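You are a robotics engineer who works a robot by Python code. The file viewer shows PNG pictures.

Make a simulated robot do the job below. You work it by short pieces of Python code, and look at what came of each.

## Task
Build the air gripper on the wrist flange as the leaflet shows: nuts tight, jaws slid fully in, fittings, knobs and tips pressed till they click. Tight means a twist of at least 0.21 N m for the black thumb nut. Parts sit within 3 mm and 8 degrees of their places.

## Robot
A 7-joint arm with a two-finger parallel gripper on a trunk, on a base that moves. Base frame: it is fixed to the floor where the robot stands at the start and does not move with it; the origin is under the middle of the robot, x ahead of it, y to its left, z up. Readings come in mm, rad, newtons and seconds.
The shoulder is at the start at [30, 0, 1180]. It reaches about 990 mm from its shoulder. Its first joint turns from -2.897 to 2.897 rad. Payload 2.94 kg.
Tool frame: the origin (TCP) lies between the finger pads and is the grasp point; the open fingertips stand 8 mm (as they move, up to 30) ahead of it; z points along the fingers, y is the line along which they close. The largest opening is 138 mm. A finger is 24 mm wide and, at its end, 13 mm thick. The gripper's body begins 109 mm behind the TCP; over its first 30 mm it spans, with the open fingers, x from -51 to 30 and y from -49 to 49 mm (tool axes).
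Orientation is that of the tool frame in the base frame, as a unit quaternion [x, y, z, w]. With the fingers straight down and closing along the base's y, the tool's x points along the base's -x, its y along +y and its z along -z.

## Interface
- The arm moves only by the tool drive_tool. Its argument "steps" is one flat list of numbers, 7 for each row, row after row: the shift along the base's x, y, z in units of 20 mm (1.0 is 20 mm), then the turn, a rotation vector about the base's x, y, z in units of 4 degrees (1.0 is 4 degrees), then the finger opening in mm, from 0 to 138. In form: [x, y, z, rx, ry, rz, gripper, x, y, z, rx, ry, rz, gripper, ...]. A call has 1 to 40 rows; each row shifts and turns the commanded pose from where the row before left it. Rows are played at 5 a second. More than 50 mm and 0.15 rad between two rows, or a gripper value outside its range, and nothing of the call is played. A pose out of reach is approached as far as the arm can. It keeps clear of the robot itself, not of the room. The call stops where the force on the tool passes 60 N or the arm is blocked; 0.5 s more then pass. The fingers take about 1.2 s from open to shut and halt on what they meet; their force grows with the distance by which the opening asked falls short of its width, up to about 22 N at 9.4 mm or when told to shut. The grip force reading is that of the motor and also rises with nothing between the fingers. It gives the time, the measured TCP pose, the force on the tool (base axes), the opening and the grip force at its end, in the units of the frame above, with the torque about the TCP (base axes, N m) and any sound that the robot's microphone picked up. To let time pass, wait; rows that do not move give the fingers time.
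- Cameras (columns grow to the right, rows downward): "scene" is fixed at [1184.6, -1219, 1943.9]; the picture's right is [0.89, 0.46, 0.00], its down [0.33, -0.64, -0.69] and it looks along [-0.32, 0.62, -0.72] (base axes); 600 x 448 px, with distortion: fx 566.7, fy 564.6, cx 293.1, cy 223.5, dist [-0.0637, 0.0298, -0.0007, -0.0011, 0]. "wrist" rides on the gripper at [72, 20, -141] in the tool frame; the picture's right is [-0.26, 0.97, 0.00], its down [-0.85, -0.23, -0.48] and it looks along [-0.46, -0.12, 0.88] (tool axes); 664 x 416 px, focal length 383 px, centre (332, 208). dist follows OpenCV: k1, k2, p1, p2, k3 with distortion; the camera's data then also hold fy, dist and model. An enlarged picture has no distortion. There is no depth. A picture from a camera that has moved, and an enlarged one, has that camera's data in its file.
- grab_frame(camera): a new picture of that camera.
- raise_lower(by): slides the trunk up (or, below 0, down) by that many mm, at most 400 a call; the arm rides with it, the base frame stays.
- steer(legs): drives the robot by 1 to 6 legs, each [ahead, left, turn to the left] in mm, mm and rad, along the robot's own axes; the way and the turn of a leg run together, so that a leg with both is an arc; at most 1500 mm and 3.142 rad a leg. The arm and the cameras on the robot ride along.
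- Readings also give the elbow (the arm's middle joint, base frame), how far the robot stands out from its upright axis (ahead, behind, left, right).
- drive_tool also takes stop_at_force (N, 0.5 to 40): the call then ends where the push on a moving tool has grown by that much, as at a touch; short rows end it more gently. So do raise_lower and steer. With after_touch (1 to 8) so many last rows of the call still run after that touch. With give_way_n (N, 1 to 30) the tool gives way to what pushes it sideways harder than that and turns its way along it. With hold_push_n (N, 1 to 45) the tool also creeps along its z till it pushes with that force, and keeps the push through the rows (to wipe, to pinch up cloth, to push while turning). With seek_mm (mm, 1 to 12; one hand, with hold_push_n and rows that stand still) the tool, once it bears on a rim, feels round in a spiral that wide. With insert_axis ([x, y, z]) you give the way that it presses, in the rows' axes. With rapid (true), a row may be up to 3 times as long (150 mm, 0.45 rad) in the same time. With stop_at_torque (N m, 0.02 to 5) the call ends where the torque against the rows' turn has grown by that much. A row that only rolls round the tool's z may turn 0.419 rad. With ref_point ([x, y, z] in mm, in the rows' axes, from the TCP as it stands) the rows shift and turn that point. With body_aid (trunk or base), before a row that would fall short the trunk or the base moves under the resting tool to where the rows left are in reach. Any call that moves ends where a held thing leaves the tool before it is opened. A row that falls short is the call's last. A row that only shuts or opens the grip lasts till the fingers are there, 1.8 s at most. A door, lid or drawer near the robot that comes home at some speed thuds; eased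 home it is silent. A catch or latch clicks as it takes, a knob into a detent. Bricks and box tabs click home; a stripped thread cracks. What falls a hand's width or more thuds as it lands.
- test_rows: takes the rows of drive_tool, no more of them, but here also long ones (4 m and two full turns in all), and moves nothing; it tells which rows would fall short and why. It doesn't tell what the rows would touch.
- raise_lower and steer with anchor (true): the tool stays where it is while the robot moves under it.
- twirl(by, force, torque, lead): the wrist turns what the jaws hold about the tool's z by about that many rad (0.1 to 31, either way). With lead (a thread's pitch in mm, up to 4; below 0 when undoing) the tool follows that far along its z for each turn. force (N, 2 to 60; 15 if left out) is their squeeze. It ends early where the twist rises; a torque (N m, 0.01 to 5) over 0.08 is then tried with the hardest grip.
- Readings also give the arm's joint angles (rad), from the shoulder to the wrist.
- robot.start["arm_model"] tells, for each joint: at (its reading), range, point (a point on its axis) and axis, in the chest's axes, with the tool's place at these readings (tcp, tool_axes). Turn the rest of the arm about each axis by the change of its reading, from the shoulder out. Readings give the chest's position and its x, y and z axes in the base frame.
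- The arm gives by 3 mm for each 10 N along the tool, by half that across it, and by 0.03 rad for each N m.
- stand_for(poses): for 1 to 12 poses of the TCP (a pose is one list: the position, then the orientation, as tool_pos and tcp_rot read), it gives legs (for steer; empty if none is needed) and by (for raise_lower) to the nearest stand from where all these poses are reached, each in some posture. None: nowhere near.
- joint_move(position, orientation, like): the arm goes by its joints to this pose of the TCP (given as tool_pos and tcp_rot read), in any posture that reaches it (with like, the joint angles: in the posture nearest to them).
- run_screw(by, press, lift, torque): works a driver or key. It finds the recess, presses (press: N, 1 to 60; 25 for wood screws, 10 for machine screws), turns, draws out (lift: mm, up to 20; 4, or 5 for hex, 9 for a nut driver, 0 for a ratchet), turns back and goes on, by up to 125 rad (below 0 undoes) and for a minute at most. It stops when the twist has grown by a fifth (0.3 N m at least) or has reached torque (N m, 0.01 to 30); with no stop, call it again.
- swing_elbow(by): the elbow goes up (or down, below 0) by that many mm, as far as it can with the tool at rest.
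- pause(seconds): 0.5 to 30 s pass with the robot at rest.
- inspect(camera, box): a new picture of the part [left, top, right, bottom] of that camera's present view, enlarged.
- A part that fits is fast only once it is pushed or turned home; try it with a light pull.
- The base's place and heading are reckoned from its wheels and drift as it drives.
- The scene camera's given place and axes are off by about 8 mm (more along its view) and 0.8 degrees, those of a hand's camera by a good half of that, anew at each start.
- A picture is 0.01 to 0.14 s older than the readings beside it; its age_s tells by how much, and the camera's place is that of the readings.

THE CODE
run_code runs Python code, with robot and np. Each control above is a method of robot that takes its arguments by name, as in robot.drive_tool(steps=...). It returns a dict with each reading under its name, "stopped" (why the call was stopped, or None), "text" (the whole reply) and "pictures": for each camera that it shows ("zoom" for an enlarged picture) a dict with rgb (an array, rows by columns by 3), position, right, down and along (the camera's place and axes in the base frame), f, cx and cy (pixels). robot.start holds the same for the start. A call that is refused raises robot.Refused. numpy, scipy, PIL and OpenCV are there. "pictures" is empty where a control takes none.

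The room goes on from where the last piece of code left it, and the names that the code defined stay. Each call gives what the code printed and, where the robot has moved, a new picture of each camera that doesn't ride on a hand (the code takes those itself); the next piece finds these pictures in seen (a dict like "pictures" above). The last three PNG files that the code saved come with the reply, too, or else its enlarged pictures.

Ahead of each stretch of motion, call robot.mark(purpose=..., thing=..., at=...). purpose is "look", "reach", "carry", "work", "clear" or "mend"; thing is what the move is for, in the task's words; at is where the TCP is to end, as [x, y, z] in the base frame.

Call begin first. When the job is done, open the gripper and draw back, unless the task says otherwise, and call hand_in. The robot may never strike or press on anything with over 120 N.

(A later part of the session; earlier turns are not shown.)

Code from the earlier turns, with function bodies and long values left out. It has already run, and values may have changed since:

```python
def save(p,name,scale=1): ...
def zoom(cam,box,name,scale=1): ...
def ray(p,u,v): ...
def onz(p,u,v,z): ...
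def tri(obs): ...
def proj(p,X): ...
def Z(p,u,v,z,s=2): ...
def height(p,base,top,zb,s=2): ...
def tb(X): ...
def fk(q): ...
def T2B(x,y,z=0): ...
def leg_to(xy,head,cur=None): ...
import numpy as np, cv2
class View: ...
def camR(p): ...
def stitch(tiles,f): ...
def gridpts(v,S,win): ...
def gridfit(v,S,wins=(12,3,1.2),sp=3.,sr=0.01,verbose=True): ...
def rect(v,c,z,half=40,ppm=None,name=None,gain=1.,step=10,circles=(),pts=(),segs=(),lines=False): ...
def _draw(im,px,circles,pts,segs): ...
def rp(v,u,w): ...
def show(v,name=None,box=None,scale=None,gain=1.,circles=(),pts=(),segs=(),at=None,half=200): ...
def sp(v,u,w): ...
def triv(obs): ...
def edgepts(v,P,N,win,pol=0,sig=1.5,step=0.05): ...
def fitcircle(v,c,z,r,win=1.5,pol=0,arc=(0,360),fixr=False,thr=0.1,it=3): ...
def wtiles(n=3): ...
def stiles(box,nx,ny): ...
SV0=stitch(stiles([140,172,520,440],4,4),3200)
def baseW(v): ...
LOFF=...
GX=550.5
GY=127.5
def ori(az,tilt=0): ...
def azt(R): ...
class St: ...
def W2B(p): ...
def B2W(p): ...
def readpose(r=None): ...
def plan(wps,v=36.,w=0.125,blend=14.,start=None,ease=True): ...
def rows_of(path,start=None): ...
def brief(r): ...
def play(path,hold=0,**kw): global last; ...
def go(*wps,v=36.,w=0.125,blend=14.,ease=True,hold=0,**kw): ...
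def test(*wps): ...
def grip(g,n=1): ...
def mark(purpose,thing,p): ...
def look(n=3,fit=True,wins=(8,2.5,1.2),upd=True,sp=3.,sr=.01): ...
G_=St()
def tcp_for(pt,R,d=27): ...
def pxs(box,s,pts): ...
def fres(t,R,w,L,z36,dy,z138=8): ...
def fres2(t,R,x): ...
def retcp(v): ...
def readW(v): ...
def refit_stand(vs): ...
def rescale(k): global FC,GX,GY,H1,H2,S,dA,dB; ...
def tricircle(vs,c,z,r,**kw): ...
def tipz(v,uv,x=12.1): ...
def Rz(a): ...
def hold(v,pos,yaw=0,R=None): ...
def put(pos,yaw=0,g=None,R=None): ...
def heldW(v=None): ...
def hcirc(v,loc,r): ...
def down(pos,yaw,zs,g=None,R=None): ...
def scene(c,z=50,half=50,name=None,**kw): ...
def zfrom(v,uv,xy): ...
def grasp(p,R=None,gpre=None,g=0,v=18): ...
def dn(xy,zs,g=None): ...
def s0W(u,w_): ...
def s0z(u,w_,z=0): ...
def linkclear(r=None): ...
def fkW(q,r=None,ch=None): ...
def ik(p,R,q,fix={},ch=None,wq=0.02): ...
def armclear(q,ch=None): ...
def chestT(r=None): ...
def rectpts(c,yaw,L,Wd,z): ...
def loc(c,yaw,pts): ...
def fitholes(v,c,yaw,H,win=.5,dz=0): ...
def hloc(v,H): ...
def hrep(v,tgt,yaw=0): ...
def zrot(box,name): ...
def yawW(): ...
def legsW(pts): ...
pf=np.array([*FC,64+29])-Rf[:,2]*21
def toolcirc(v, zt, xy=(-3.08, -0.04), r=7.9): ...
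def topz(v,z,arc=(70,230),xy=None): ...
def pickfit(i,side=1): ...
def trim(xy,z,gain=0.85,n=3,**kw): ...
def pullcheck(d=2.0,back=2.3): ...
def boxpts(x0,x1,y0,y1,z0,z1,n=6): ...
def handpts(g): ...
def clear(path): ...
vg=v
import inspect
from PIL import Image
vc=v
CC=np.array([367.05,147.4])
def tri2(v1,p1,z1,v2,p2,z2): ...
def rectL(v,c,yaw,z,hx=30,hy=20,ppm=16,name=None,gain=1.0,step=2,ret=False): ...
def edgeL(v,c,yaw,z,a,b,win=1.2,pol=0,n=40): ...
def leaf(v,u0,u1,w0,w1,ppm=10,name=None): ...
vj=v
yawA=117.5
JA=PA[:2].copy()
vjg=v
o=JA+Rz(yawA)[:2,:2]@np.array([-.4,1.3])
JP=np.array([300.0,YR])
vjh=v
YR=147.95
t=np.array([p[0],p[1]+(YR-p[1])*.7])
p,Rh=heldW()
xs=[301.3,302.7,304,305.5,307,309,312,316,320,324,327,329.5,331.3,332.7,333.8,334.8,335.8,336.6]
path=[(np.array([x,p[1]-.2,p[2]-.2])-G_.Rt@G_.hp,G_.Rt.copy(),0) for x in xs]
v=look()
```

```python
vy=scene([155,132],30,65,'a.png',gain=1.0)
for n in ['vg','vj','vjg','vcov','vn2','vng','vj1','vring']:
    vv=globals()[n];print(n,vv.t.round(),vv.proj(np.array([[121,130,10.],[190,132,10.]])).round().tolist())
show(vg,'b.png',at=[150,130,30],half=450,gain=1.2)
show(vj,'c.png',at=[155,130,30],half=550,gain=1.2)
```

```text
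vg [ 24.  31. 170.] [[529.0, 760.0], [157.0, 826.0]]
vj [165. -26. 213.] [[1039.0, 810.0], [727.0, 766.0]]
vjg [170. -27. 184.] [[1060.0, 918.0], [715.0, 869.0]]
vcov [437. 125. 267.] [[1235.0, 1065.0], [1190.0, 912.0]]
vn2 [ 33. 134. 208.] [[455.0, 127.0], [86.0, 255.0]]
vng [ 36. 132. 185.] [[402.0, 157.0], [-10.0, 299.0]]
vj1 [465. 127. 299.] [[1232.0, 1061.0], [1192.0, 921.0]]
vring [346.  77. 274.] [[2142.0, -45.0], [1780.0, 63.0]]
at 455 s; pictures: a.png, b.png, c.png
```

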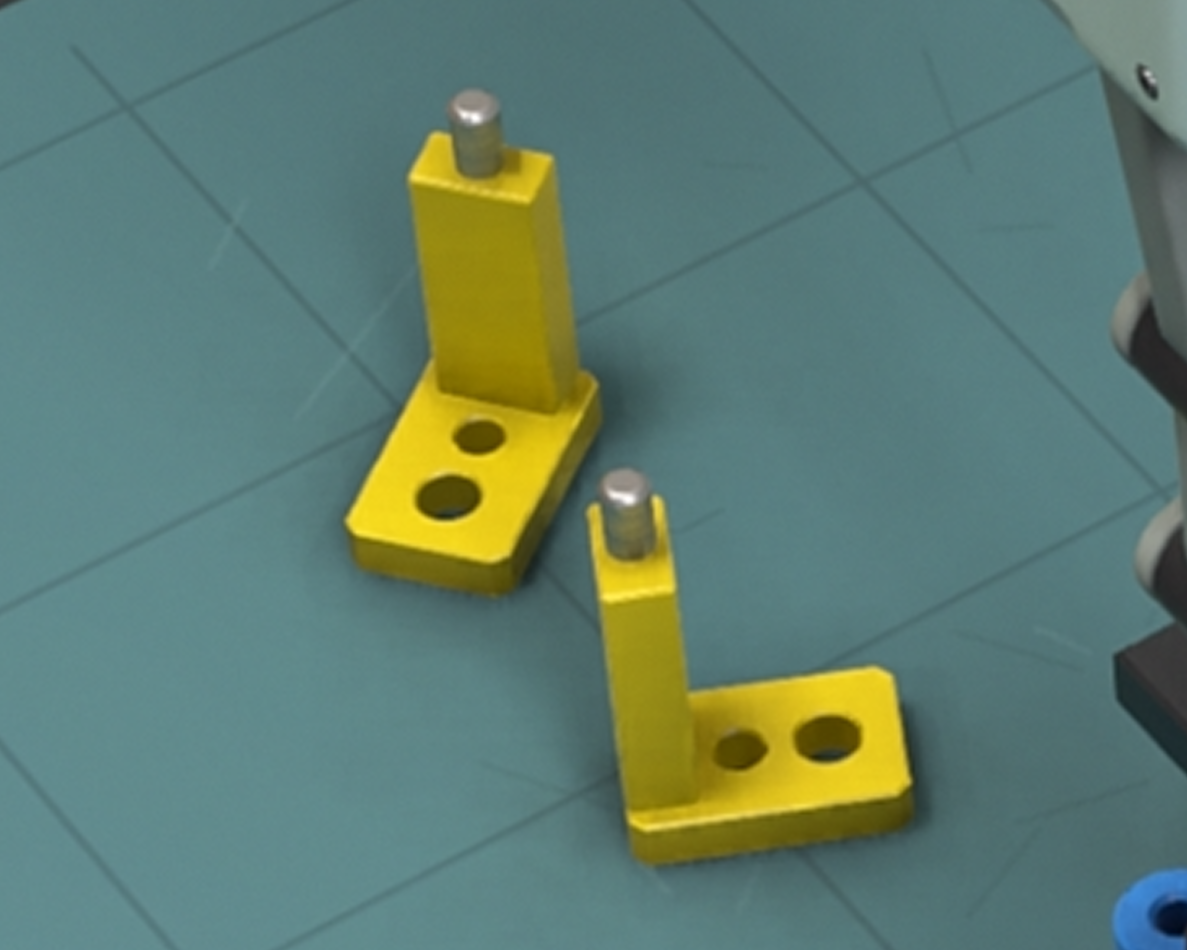

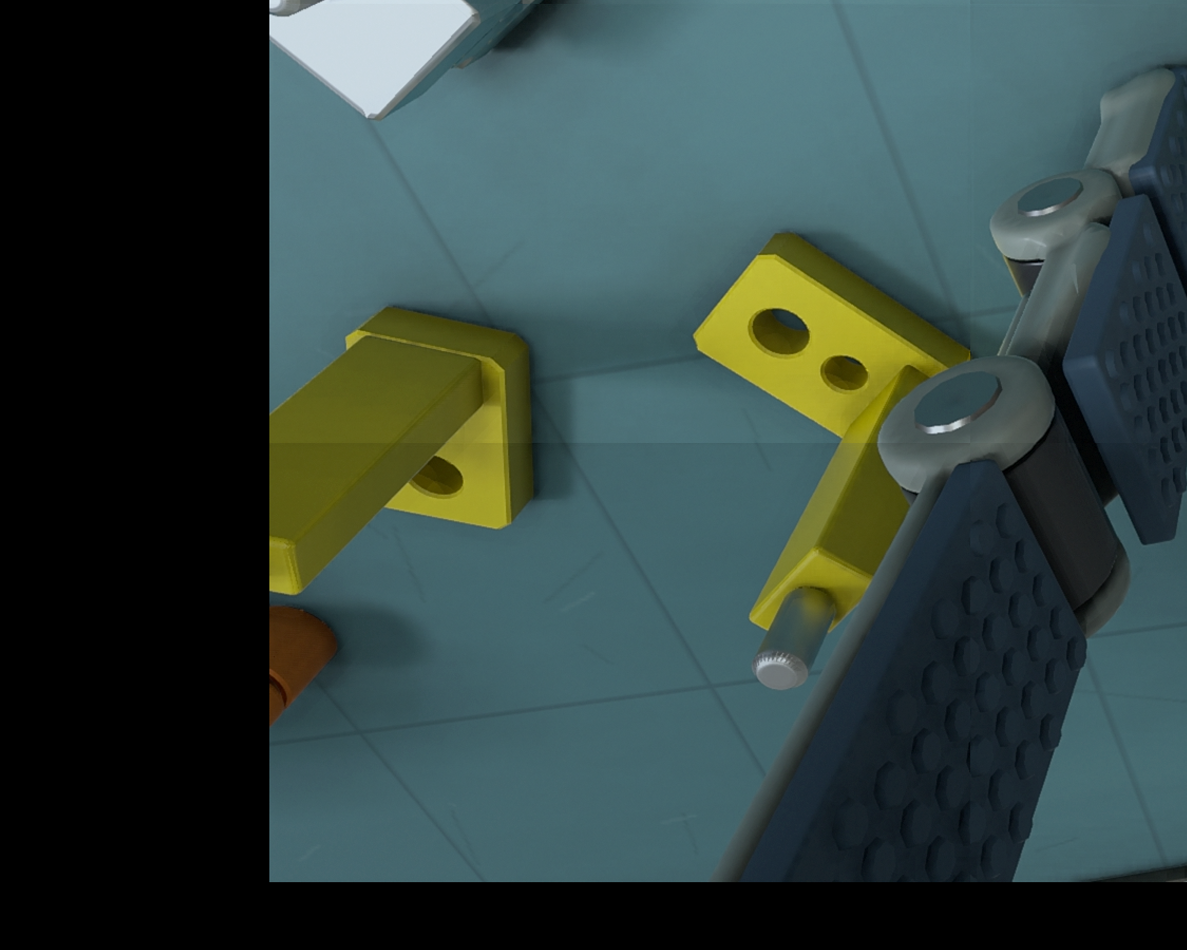

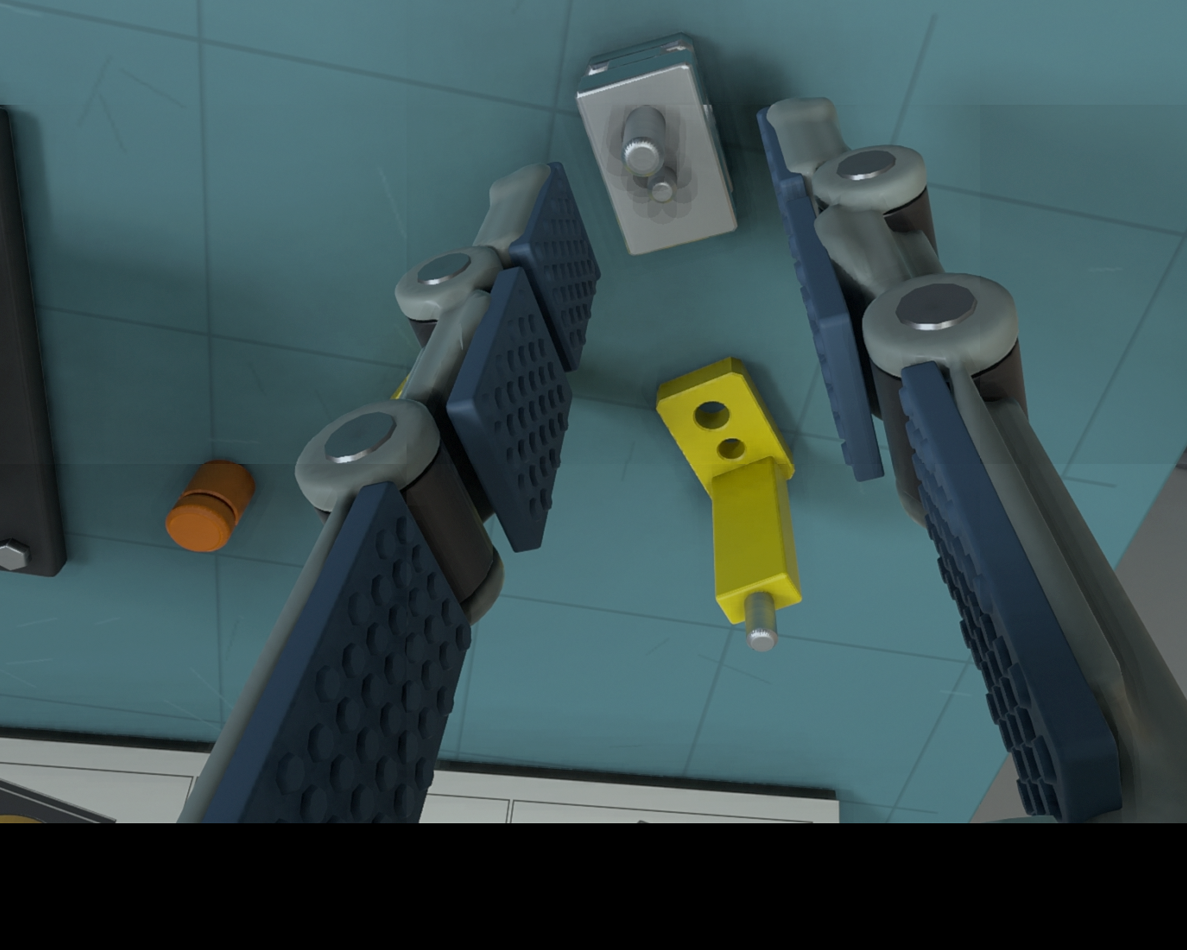

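```python
show(vy,'a.png',at=np.array([155,132,30.]),half=65*vy.f/np.linalg.norm(np.array([155,132,30.])-SV0.t))
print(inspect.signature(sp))
Sy={k:sp(vy,*p) for k,p in dict(b1=(448,497),s1=(478,436),p1=(474,103),t1=(479,165),b2=(828,738),s2=(740,749),p2=(625,482),t2=(630,547)).items()}
show(vg,'b.png',at=[150,130,30],half=450,gain=1.2)
Sg={k:sp(vg,*p) for k,p in dict(b1=(779,332),s1=(845,372),p1=(779,676)).items()}
print(Sy['b1'],Sg['b1'])
def onzv(v,uv,z):
    d=v.R@v.dirs(uv);return v.t+d*(z-v.t[2])/d[2]
get=lambda s:(s[1] if isinstance(s,tuple) and hasattr(s[0],'proj') else s)
Y={}
for k in Sg:
    Y[k]=triv([(vy,get(Sy[k])),(vg,get(Sg[k]))]);print(k,Y[k]);Y[k]=Y[k][0]
for k in ('b','s','p'):
    Y[k+'2']=onzv(vy,get(Sy[k+'2']),Y[k+'1'][2]);print(k,Y[k+'2'])
print(zfrom(vy,get(Sy['t1']),Y['p1']),zfrom(vy,get(Sy['t2']),Y['p2']))
for i in '12':
    d=(Y['p'+i]-Y['b'+i])[:2];print(i,np.linalg.norm(d),np.degrees(np.arctan2(d[1],d[0])),np.linalg.norm((Y['s'+i]-Y['b'+i])[:2]))
```

```text
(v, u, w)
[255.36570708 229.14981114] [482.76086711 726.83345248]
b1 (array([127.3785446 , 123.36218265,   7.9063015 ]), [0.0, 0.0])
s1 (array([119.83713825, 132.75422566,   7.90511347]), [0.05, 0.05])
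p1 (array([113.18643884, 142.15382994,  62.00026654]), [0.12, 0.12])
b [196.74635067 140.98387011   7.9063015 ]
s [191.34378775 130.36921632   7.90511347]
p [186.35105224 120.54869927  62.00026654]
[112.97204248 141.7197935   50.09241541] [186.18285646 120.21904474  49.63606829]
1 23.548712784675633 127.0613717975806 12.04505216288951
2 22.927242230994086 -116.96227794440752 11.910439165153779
at 455 s; pictures: a.png, b.png
```

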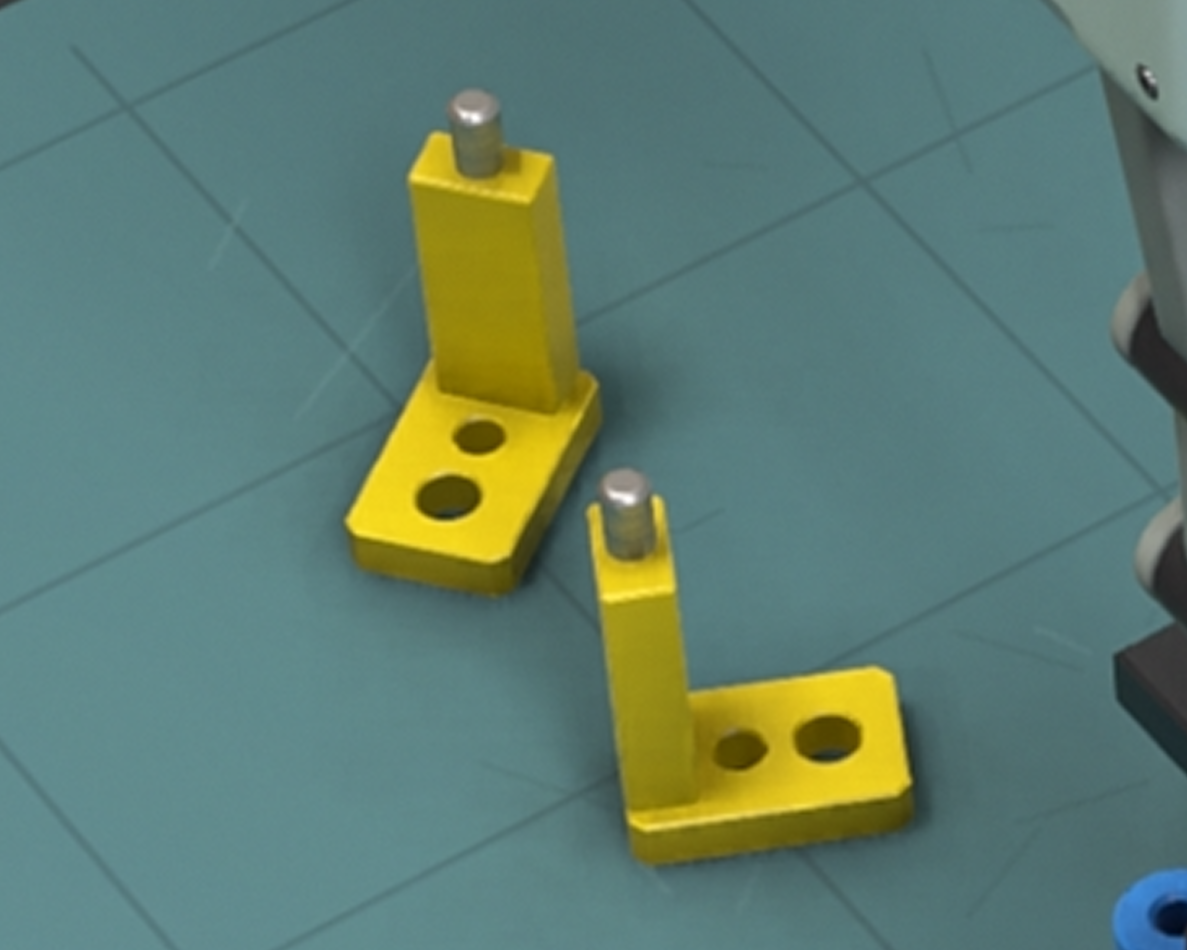

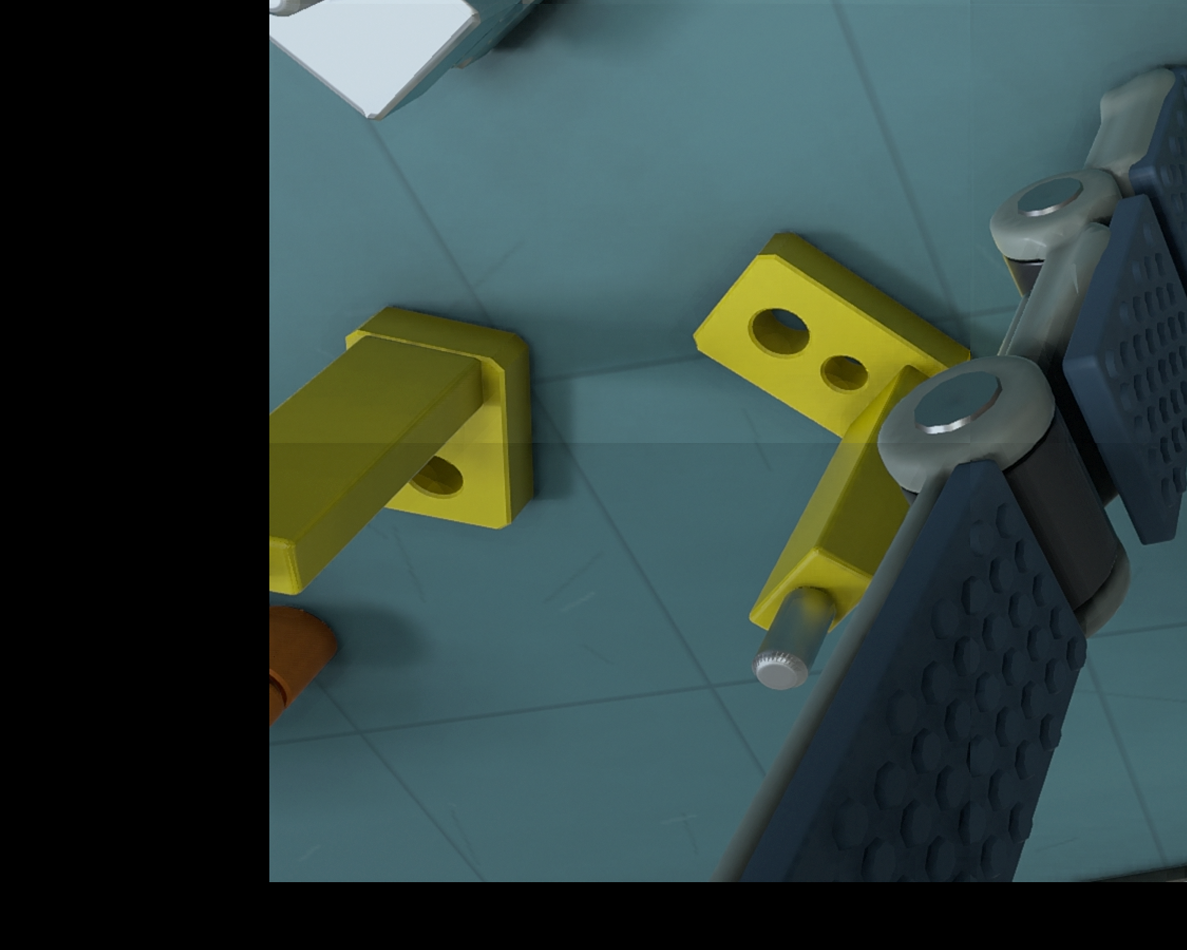

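```python
p0=G_.p.copy();R=G_.Rt.copy()
mark('clear','jaw',p0+[0,0,40])
r=play([(p0-[1.5,0,0],R,31)])
v=look();vj3=v
rectL(v,CC,0,138.7,hx=55,hy=25,ppm=12,name='a.png',step=4)
ZJ=138.7
print('L',edgeL(v,CC,0,ZJ,(-5.2,-9),(-5.2,7),pol=-1,win=1.5),edgeL(v,CC,0,ZJ,(-20,-11.3),(-7,-11.3),pol=1),'R',edgeL(v,CC,0,ZJ,(44.3,-9),(44.3,9),pol=-1,win=1.5),edgeL(v,CC,0,ZJ,(10,-10.9),(42,-10.9),pol=1,win=.8))
F2=Y['b2'][:2];yaw2=243.0
g=F2+Rz(yaw2)[:2,:2]@np.array([9,0])
p0=G_.p.copy();R=G_.Rt.copy()
path=plan([(p0+[0,0,40],R,32),(np.array([255,141,195.]),ori(212),38),(np.array([*g,150]),ori(yaw2),38),(np.array([*g,56]),ori(yaw2),38)],blend=25)
mark('reach','yellow finger',path[-1][0])
r=play(path,hold=1)
v=look();vf=v
show(v,'b.png',at=[*g,25],half=320,gain=1.2)
```

```text
t 456.0 read [339.4 147.2 160.2] [179.86  -0.29  -0.29] F [ 0.5 -0.3  0. ] M [-0.    0.01  0.02] open 30.2 gf 0.1 q [-0.335, 0.166, 0.007, 2.302, 0.005, 0.677, 1.911] elb [419. -83. 684.] stop: None {"joints allow a turn about the tool's z of": [1.222, -5.934]}
grid n=593/598 lines x[-4, -3, -2, -1, 0, 1, 2] y[-1, 0, 1, 2, 3, 4] rms 0.04 shift [ 0.83 -0.77  1.09] rot(mrad) [ 1.7 -0.2  1.4] sd [0.03 0.04 0.04]
vision tcp [339.14 146.78 160.65] [179.88  -0.2   -0.08]  minus est [ 2.72 -0.79 -1.12] [-5.6 -6.  -0.6]
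L (array([-5.67, -1.  ]), -0.23, 37) (array([-13.5 , -10.77]), -0.41, 39) R (array([44.25,  0.  ]), 1.62, 23) (array([ 26.  , -10.42]), -1.13, 22)
t 459.5 read [194.2 133.7  58.2] [242.91   0.47  -0.05] F [ 0.6 -0.1 -0.2] M [ 0.02 -0.04  0.  ] open 37.5 gf 0.1 q [-0.56, 0.541, 0.175, 2.149, -0.22, 0.466, 1.382] elb [332.   6. 628.] stop: None {"joints allow a turn about the tool's z of": [2.793, -5.236]}
grid n=283/292 lines x[-6, -5, -4, -3, -2, -1] y[-1, 0, 1, 2] rms 0.06 shift [-0.34 -1.14 -1.46] rot(mrad) [-1.2  0.8  2. ] sd [0.05 0.05 0.04]
vision tcp [193.19 132.62  56.84] [242.87   0.52   0.17]  minus est [ 0.53 -0.35  0.84] [ 9.5 -1.5 -2.2]
at 459 s; pictures: scene, a.png, b.png
```

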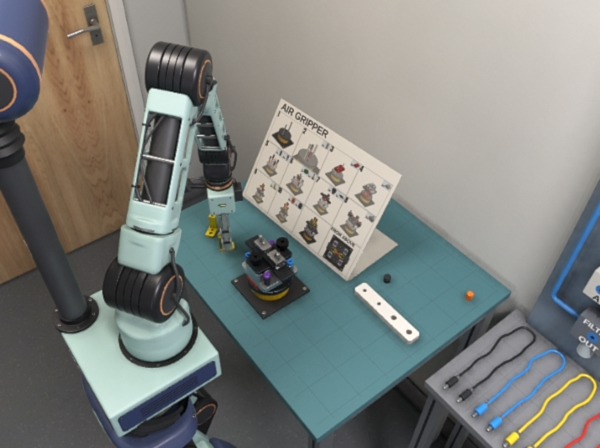

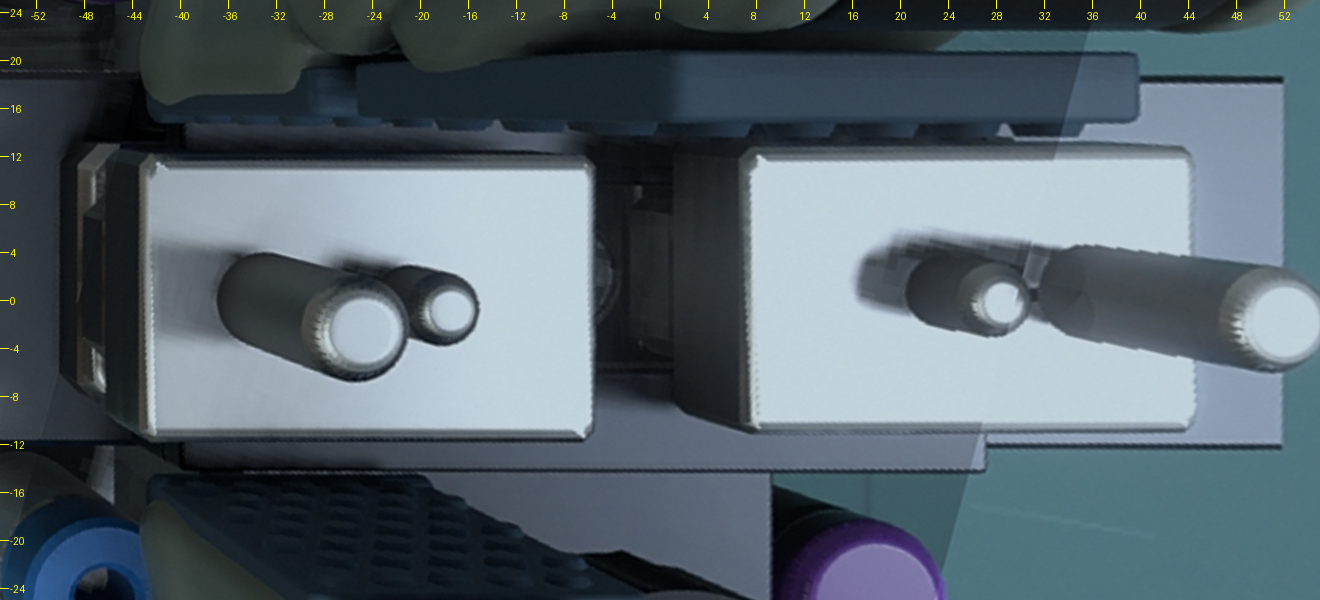

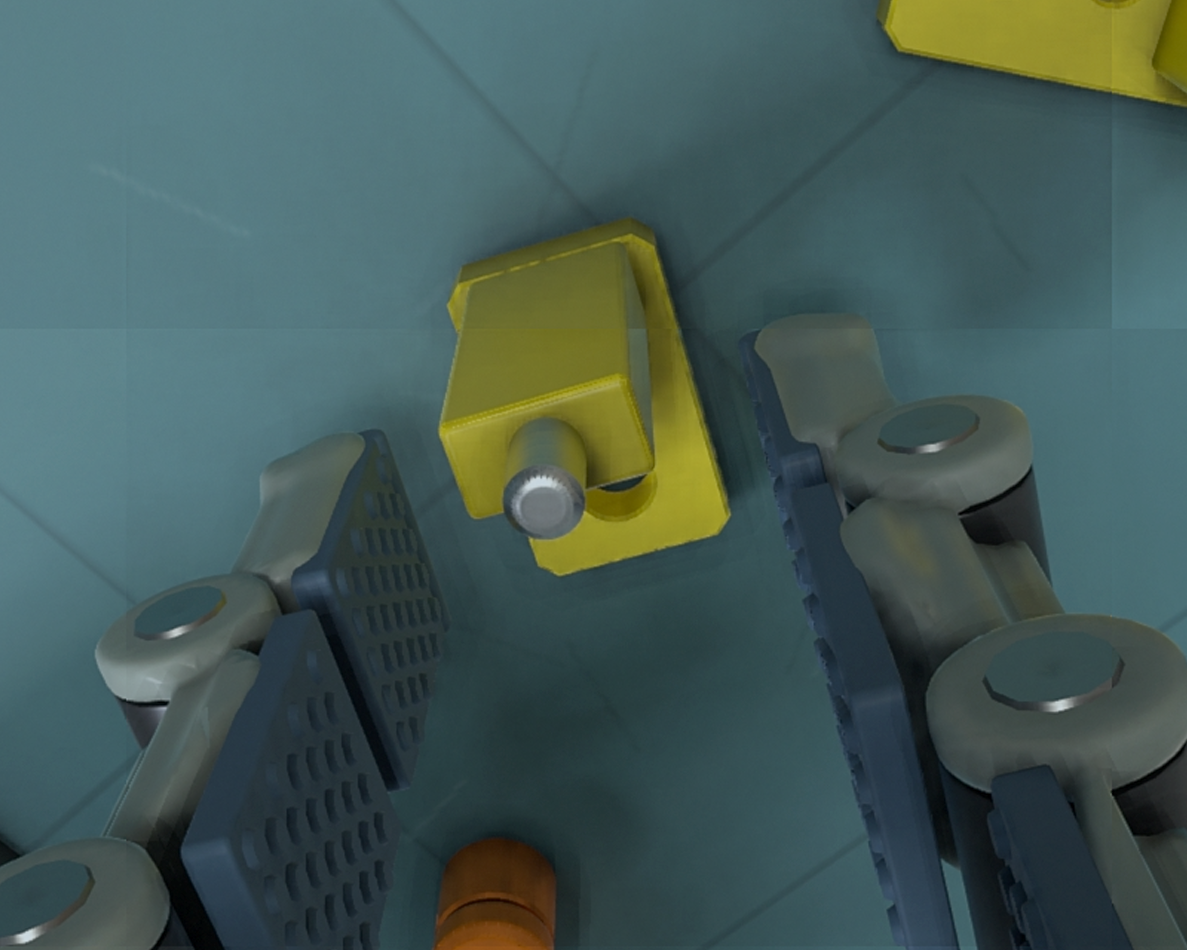

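```python
ims=[rectL(vf,F2,yaw2,8.0,hx=34,hy=16),rectL(vy,F2,yaw2,8.0,hx=34,hy=16),rectL(vf,Y['b1'],128,8.0,hx=34,hy=16)]
Image.fromarray(np.vstack([np.array(i) for i in ims])).save('a.png')
def fedges(v,c,yaw,z0=0,dy=0,side=-1):
    return dict(side=edgeL(v,c,yaw,z0+8,(-6,side*11.8+dy),(24,side*11.8+dy),win=1.0),outer=edgeL(v,c,yaw,z0+8,(-9.8,-8+dy),(-9.8,8+dy),win=1.0),inner=edgeL(v,c,yaw,z0,(28,-8+dy),(28,8+dy),win=1.0))
print(fedges(vf,F2,yaw2,side=-1),fedges(vf,F2,yaw2,side=1)['side'])
print(fitcircle(vf,F2,8,4.9,win=.6,arc=(0,130)))
vsj=scene(CC,145,55)
for nm,c in (('R',(402,148.3)),('L',(334,147.8))):
    T=tricircle([vj3,vsj],c,156.5,2.9,win=.5)
    S=tricircle([vj3,vsj],np.array(c)+[-12 if nm=='R' else 12,0],145.5,1.9,win=.5)
show(vsj,'b.png',at=[*CC,145],half=55*vsj.f/np.linalg.norm(np.array([*CC,145])-SV0.t))
```

```text
{'side': (array([  9.  , -12.02]), 1.1, 27), 'outer': (array([-9.79,  0.  ]), 1.07, 38), 'inner': (array([27.99,  0.  ]), 1.13, 40)} (array([ 9.  , 12.08]), 1.02, 8)
(array([196.70437783, 141.01994492,   8.        ,   4.92164552]), 43, 44)
[402.23 148.46 156.71] [0.29, 0.29] [(np.float64(3.07), 104), (np.float64(2.96), 68)]
[390.21 147.96 145.18] [0.02, 0.02] [(np.float64(1.81), 74), (np.float64(2.07), 83)]
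[333.83 147.52 156.95] [0.24, 0.24] [(np.float64(3.32), 98), (np.float64(2.83), 71)]
[345.91 147.12 145.87] [0.02, 0.02] [(np.float64(2.21), 81), (np.float64(1.86), 72)]
at 459 s; pictures: a.png, b.png
```

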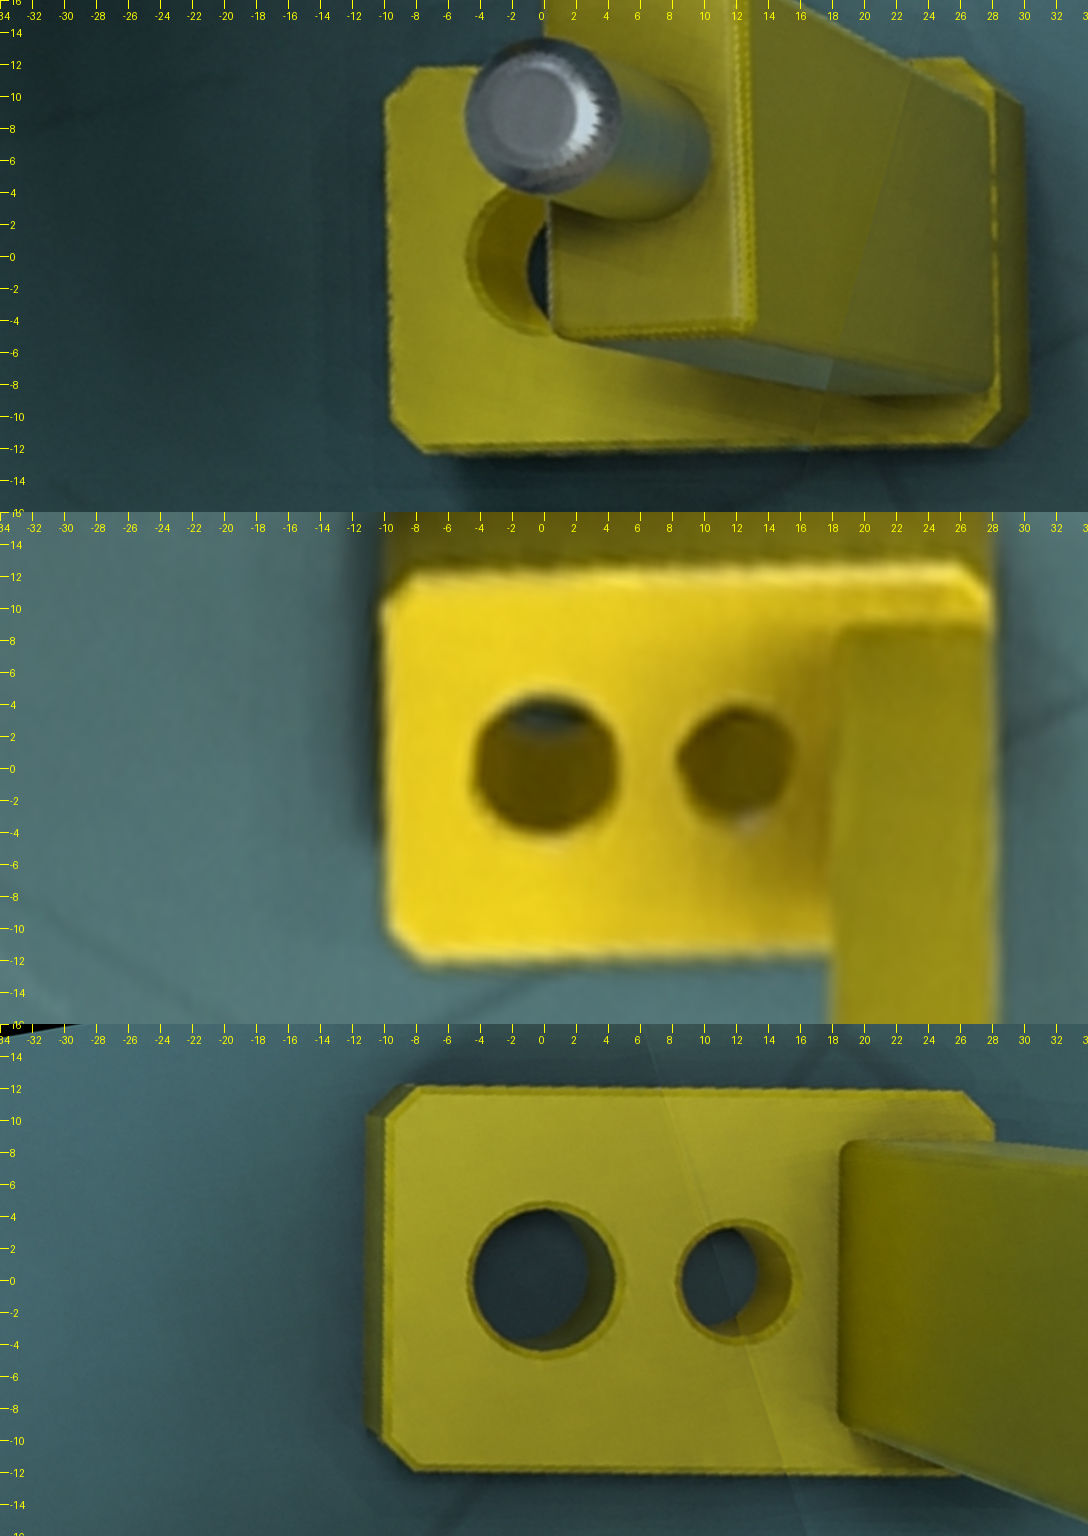

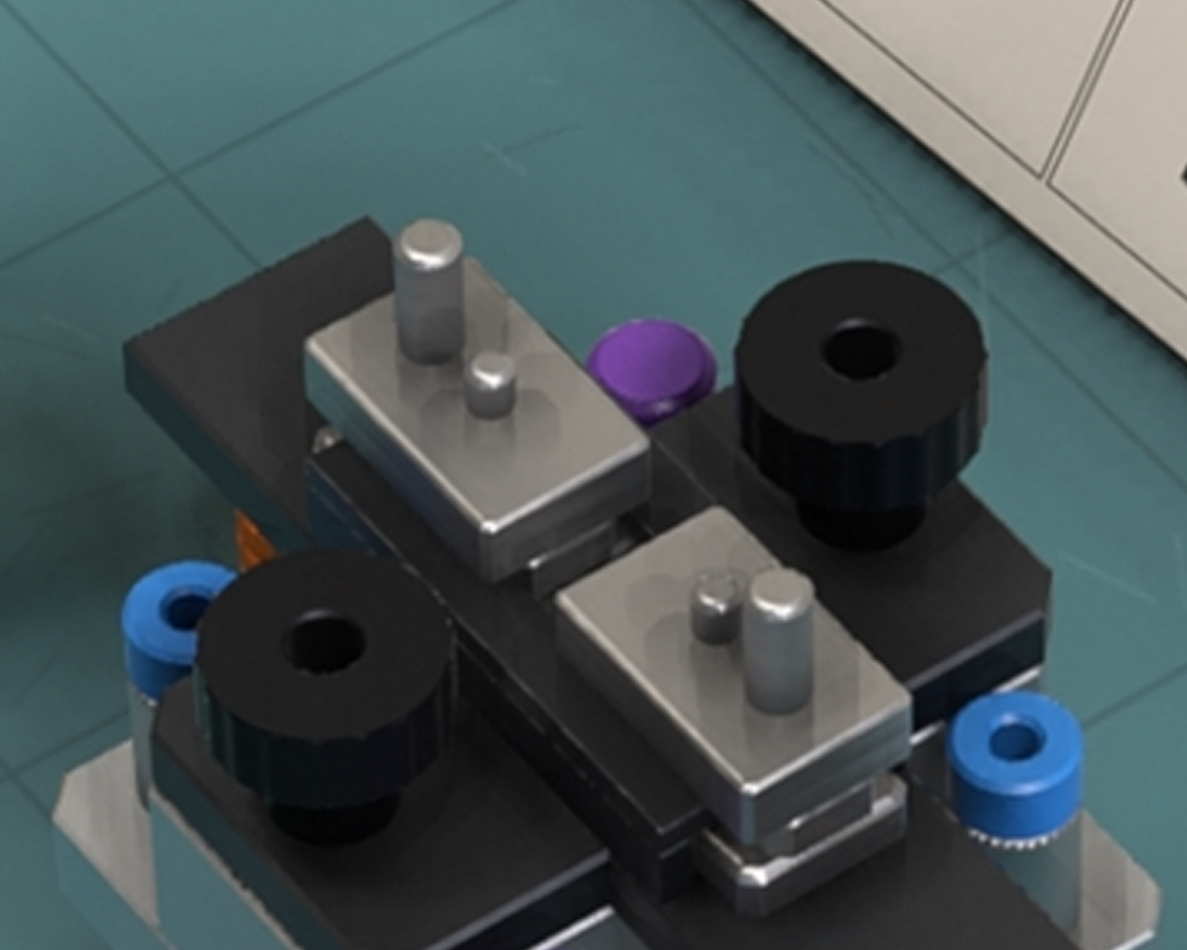

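```python
JR=np.array([402.05,148.2]);JL=np.array([334.0,147.5])
F2=np.array([196.68,141.05]);yaw2=244.1
pf0=fitcircle(vf,loc(F2,yaw2,[(23,0,62)])[0],62,3.8,win=.6,arc=(0,360));print('pin',pf0, Rz(-yaw2)[:2,:2]@(pf0[0][:2]-F2))
g=F2+Rz(yaw2)[:2,:2]@np.array([9,0]);t=g+(G_.p[:2]-g)*.2
mark('reach','yellow finger',[*g,33.4])
r=grasp(np.array([*t,33.6]),R=ori(yaw2),gpre=35)
v=look();vfg=v
print(fedges(v,F2,yaw2,side=-1))
pf=fitcircle(v,pf0[0],62,3.8,win=1.2);pf=fitcircle(v,pf[0],62,3.8,win=.6);print('pin',pf, Rz(-yaw2)[:2,:2]@(pf[0][:2]-F2))
rectL(v,F2,yaw2,8.0,hx=34,hy=20,name='a.png')
```

```text
pin (array([186.23858456, 119.95815158,  62.        ,   3.49696874]), 98, 120) [23.53416525 -0.17969937]
t 461.0 read [194.8 134.9  33.4] [244.4    0.03  -0.25] F [ 0.2 -0.  -0.5] M [ 0.01 -0.03  0.02] open 24.2 gf 22.1 q [-0.56, 0.604, 0.166, 2.136, -0.234, 0.421, 1.36] elb [327.  23. 615.] stop: None {'mean force': [-0.02, 0.1, 0.12], "joints allow a turn about the tool's z of": [2.793, -5.236]}
Traceback (most recent call last):
  File "code138", line 7, in <module>
    v=look();vfg=v
ValueError: could not broadcast input array from shape (3,) into shape (140,)
at 461 s; pictures: scene, 1254_zoom.png, 1255_zoom.png, 1256_zoom.png
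```

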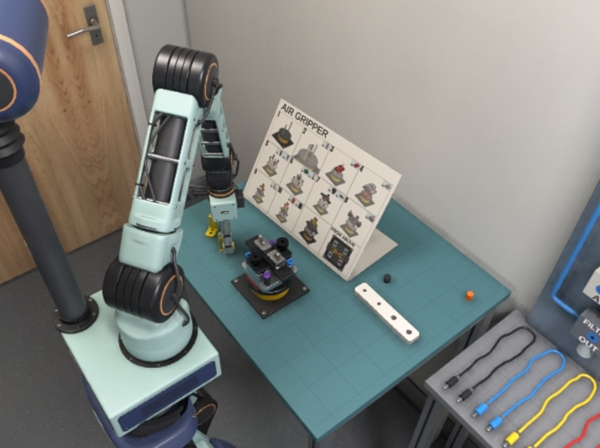

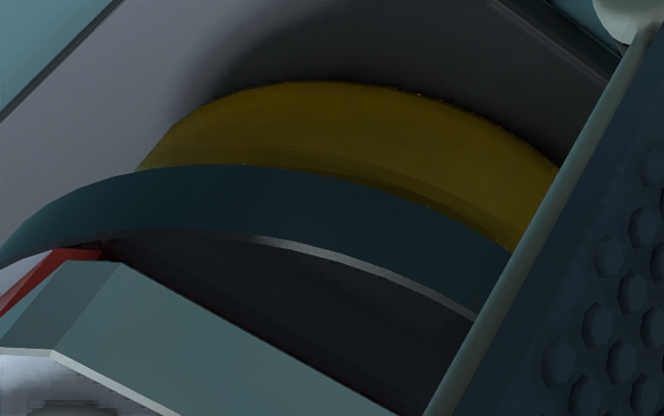

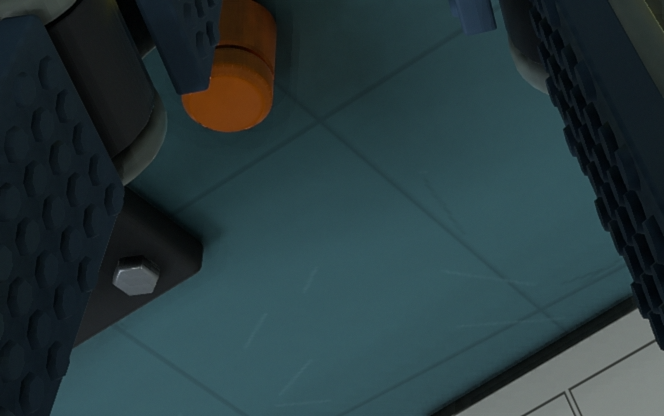

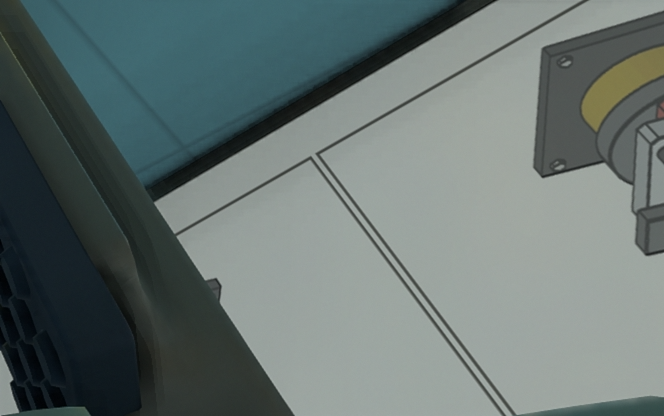

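```python
def gl(f):
    out=set()
    def rec(c):
        import dis
        for i in dis.get_instructions(c):
            if i.opname in('LOAD_GLOBAL',): out.add(i.argval)
        for k in c.co_consts:
            if hasattr(k,'co_code'): rec(k)
    rec(f.__code__);return out
import types,builtins
used={}
for k,f_ in list(globals().items()):
    if isinstance(f_,types.FunctionType) and f_.__globals__ is globals():
        for n in gl(f_):
            if n in globals() and not callable(globals()[n]) and not isinstance(globals()[n],types.ModuleType): used.setdefault(n,[]).append(k)
for n,fs in used.items(): print(n,fs,str(globals()[n])[:70].replace('\n',' '))
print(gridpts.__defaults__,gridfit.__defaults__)
```

```text
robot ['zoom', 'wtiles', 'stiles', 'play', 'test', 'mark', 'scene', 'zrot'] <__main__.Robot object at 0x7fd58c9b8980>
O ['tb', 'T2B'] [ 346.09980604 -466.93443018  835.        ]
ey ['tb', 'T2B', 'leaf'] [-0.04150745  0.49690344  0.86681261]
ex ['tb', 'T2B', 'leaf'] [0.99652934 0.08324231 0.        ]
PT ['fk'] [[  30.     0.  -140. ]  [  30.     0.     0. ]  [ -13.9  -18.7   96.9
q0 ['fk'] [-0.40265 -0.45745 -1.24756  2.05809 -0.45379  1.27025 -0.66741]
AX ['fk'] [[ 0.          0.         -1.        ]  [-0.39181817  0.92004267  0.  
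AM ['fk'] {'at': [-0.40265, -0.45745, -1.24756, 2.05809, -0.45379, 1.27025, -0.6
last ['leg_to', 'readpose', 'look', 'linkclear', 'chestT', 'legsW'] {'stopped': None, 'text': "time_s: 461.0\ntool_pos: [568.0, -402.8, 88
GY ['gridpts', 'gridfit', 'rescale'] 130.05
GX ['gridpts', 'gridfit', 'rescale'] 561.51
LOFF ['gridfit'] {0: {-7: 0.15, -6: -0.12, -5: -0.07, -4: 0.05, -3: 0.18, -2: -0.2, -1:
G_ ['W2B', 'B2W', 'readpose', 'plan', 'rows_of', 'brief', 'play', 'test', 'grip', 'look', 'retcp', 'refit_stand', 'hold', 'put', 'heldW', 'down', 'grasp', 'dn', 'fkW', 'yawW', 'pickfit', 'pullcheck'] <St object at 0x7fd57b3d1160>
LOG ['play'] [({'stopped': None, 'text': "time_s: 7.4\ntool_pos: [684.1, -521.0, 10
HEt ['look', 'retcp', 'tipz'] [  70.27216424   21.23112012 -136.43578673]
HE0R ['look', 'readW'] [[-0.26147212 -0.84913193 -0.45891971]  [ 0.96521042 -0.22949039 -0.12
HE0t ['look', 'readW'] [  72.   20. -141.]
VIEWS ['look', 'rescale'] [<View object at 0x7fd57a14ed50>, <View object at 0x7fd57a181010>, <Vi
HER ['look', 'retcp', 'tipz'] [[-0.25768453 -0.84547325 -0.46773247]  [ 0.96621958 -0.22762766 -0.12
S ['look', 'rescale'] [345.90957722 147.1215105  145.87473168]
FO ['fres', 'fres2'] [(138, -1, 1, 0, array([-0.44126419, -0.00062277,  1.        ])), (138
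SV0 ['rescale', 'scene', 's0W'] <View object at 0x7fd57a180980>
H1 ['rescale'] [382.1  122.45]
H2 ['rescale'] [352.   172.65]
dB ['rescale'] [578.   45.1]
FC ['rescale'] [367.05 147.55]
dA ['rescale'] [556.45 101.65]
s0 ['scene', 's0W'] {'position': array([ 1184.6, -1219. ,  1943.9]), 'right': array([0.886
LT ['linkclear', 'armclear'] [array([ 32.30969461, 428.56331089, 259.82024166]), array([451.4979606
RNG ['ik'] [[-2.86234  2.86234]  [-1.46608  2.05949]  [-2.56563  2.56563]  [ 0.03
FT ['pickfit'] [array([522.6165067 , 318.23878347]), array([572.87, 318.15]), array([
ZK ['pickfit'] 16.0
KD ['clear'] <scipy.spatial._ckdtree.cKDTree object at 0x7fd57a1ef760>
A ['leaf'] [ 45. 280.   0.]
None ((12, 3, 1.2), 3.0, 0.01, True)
at 461 s; pictures: none, as the robot has not moved
```

```python
print({k:(v_ if np.size(v_)<10 else np.shape(v_)) for k,v_ in vf.__dict__.items()})
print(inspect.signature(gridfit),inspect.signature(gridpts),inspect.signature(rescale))
import dis
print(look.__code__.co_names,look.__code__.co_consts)
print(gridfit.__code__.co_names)
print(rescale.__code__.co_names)
```

```text
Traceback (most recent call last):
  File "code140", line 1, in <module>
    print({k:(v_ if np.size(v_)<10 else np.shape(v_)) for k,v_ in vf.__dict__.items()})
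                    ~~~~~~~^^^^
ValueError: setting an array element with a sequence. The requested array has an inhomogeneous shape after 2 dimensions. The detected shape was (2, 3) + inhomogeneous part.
at 461 s; pictures: none, as the robot has not moved
```

```python
print({k:str(v_)[:150] for k,v_ in vf.__dict__.items()})
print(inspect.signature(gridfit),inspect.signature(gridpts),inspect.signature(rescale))
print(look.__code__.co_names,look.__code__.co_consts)
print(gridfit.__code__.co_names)
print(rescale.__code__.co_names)
```

```text
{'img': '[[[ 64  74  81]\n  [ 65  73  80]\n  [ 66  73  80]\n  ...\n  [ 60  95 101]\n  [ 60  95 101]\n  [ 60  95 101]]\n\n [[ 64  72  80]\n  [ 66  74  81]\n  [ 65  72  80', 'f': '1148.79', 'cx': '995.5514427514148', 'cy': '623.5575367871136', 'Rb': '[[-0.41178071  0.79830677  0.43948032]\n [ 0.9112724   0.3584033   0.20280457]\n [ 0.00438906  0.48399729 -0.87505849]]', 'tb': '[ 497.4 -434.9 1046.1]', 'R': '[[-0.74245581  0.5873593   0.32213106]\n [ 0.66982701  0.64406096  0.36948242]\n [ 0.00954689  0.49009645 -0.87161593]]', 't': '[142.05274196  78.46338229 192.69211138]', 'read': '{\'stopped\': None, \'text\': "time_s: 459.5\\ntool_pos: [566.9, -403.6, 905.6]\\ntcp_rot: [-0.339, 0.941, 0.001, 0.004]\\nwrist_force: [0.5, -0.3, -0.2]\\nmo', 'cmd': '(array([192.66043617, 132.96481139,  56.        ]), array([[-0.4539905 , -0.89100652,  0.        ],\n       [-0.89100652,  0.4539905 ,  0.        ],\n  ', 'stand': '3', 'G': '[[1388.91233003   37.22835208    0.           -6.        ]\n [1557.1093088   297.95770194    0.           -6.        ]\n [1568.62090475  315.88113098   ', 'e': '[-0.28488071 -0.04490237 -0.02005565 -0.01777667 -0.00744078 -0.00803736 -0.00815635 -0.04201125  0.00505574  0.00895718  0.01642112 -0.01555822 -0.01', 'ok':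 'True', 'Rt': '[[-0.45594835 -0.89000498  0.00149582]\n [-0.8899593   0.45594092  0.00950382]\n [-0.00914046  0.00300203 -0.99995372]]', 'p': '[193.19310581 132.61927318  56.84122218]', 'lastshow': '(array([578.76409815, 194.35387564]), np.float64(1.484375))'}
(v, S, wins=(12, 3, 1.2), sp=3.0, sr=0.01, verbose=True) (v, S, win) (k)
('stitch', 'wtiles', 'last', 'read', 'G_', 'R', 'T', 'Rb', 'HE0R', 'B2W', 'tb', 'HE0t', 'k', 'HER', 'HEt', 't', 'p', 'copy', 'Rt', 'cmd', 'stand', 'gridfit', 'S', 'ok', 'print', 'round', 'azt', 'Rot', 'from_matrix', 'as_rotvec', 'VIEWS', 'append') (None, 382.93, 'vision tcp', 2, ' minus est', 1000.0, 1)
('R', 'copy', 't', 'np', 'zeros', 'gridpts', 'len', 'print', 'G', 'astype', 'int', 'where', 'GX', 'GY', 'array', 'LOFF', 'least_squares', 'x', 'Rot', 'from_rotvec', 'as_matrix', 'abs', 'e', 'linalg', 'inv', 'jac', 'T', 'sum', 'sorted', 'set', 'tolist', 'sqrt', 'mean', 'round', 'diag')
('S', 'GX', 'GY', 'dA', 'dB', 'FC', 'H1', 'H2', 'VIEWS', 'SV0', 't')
at 461 s; pictures: none, as the robot has not moved
```

```python
for vv in (vf,vj3,vc):
    G=vv.G;P=np.array([onzv(vv,g[:2],0) for g in G]);ax=G[:,2].astype(int);ix=G[:,3].astype(int)
    c=np.where(ax==0,P[:,0]-GX,P[:,1]-GY)-np.array([LOFF[a].get(i,0) for a,i in zip(ax,ix)])
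    m=ix!=0
    for sg in (1,-1):
        s_=(c-sg*vv.e)[m]/ix[m];print(sg,np.median(s_),s_.std())
```

```text
1 76.5 1.2746362569985152e-14
-1 76.49338135341051 0.07909370172268672
1 76.5 3.8659908425065216e-14
-1 76.4941054670702 0.06705498885581003
1 76.5 2.570554682869218e-14
-1 76.49578672609049 0.08944293559354068
at 461 s; pictures: none, as the robot has not moved
```

```python
S=76.5
v=look();vfg=v
print(fedges(v,F2,yaw2,side=-1))
pf=fitcircle(v,pf0[0],62,3.5,win=1.2);pf=fitcircle(v,pf[0],62,3.5,win=.5);print('pin',pf, Rz(-yaw2)[:2,:2]@(pf[0][:2]-F2))
rectL(v,F2,yaw2,8.0,hx=34,hy=20,name='a.png')
```

```text
grid n=257/263 lines x[-6, -5, -4, -3] y[-1, 0, 1, 2] rms 0.06 shift [-0.81 -0.02  0.18] rot(mrad) [-1.1  0.7  0.6] sd [0.07 0.06 0.04]
vision tcp [193.92 133.7   33.45] [244.38  -0.03  -0.05]  minus est [ 1.09  0.81 -0.15] [-0.9 -0.6  4.8]
{'side': (array([  9.  , -10.96]), -0.57, 14), 'outer': (array([-9.84,  0.  ]), 0.2, 40), 'inner': (array([27.93,  0.  ]), 0.23, 40)}
pin (array([187.28407767, 120.13481311,  62.        ,   3.00853959]), 87, 120) [22.91857474  0.68361601]
at 461 s; pictures: a.png
```

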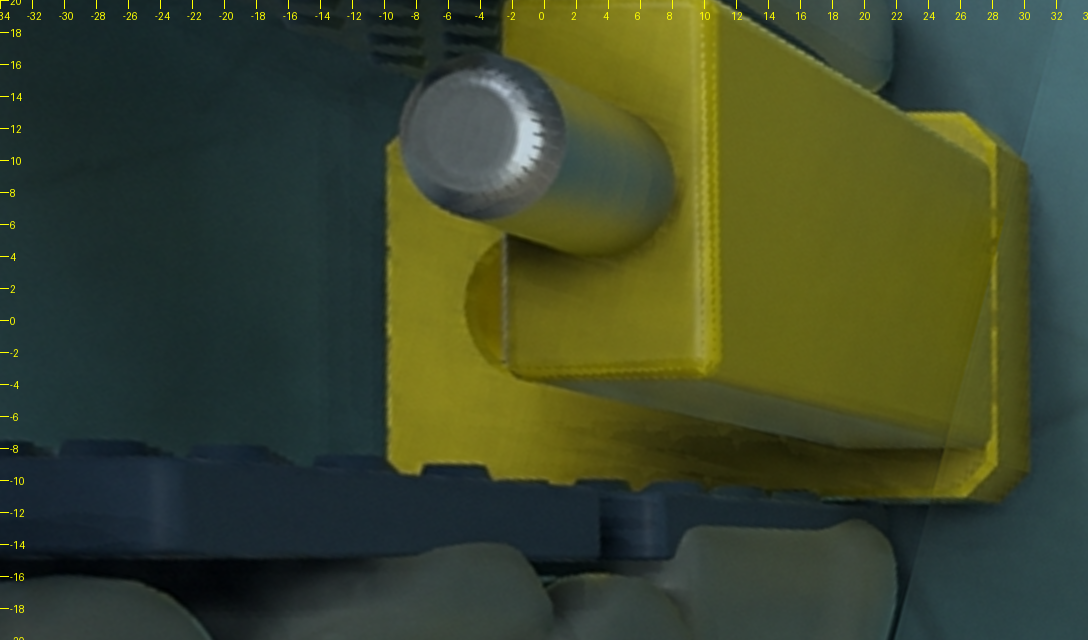

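```python
o=F2+Rz(yaw2)[:2,:2]@np.array([0.0,.78])
hold(vfg,[*o,0],244.32)
path=plan([put([*o,120],238,0),put([290,145,174],205,0),put([*JR,176],180,0),put([*JR,161],180,0)],blend=25)
clear(path)
mark('carry','yellow finger',path[-1][0])
r=play(path,hold=2)
v=look();hrep(v,[*JR,161],180)
HF=[(0,0,8,4.9),(12,0,8,3.9),(23,0,62,3.0)]
show(v,'a.png',at=[*JR,165],half=330,gain=1.2,circles=hloc(v,HF)+[(*JR,156.5,2.9),(*JL,156.5,2.9)])
scene(JR,160,40,'b.png',gain=1.2,circles=hloc(v,HF)+[(*JR,156.5,2.9)])
```

```text
held at [-7.83 -0.05 33.44]
min leaflet 134 (row 0 of 15) wall 423
t 464.5 read [393.7 147.5 192.8] [179.75  -0.22  -0.05] F [-0.5 -0.3 -0.5] M [-0.   -0.02 -0.01] open 24.2 gf 22.0 q [-0.257, 0.061, -0.077, 2.307, 0.01, 0.777, 1.749] elb [ 442. -117.  693.] stop: None {'mean force': [0.17, -0.17, -0.2], "joints allow a turn about the tool's z of": [1.222, -4.712]}
grid n=607/612 lines x[-3, -2, -1, 0, 1, 2] y[-1, 0, 1, 2, 3, 4] rms 0.04 shift [-0.52 -0.8  -0.02] rot(mrad) [2.1 0.9 1.3] sd [0.04 0.05 0.05]
vision tcp [394.1  148.32 194.41] [179.74  -0.13   0.01]  minus est [-0.13  0.04 -0.04] [ 1.1  1.7 -5.6]
held - target [-0.19  0.04 -0.05] rot deg [ 0.06  0.1  -0.32]
at 465 s; pictures: scene, a.png, b.png
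```

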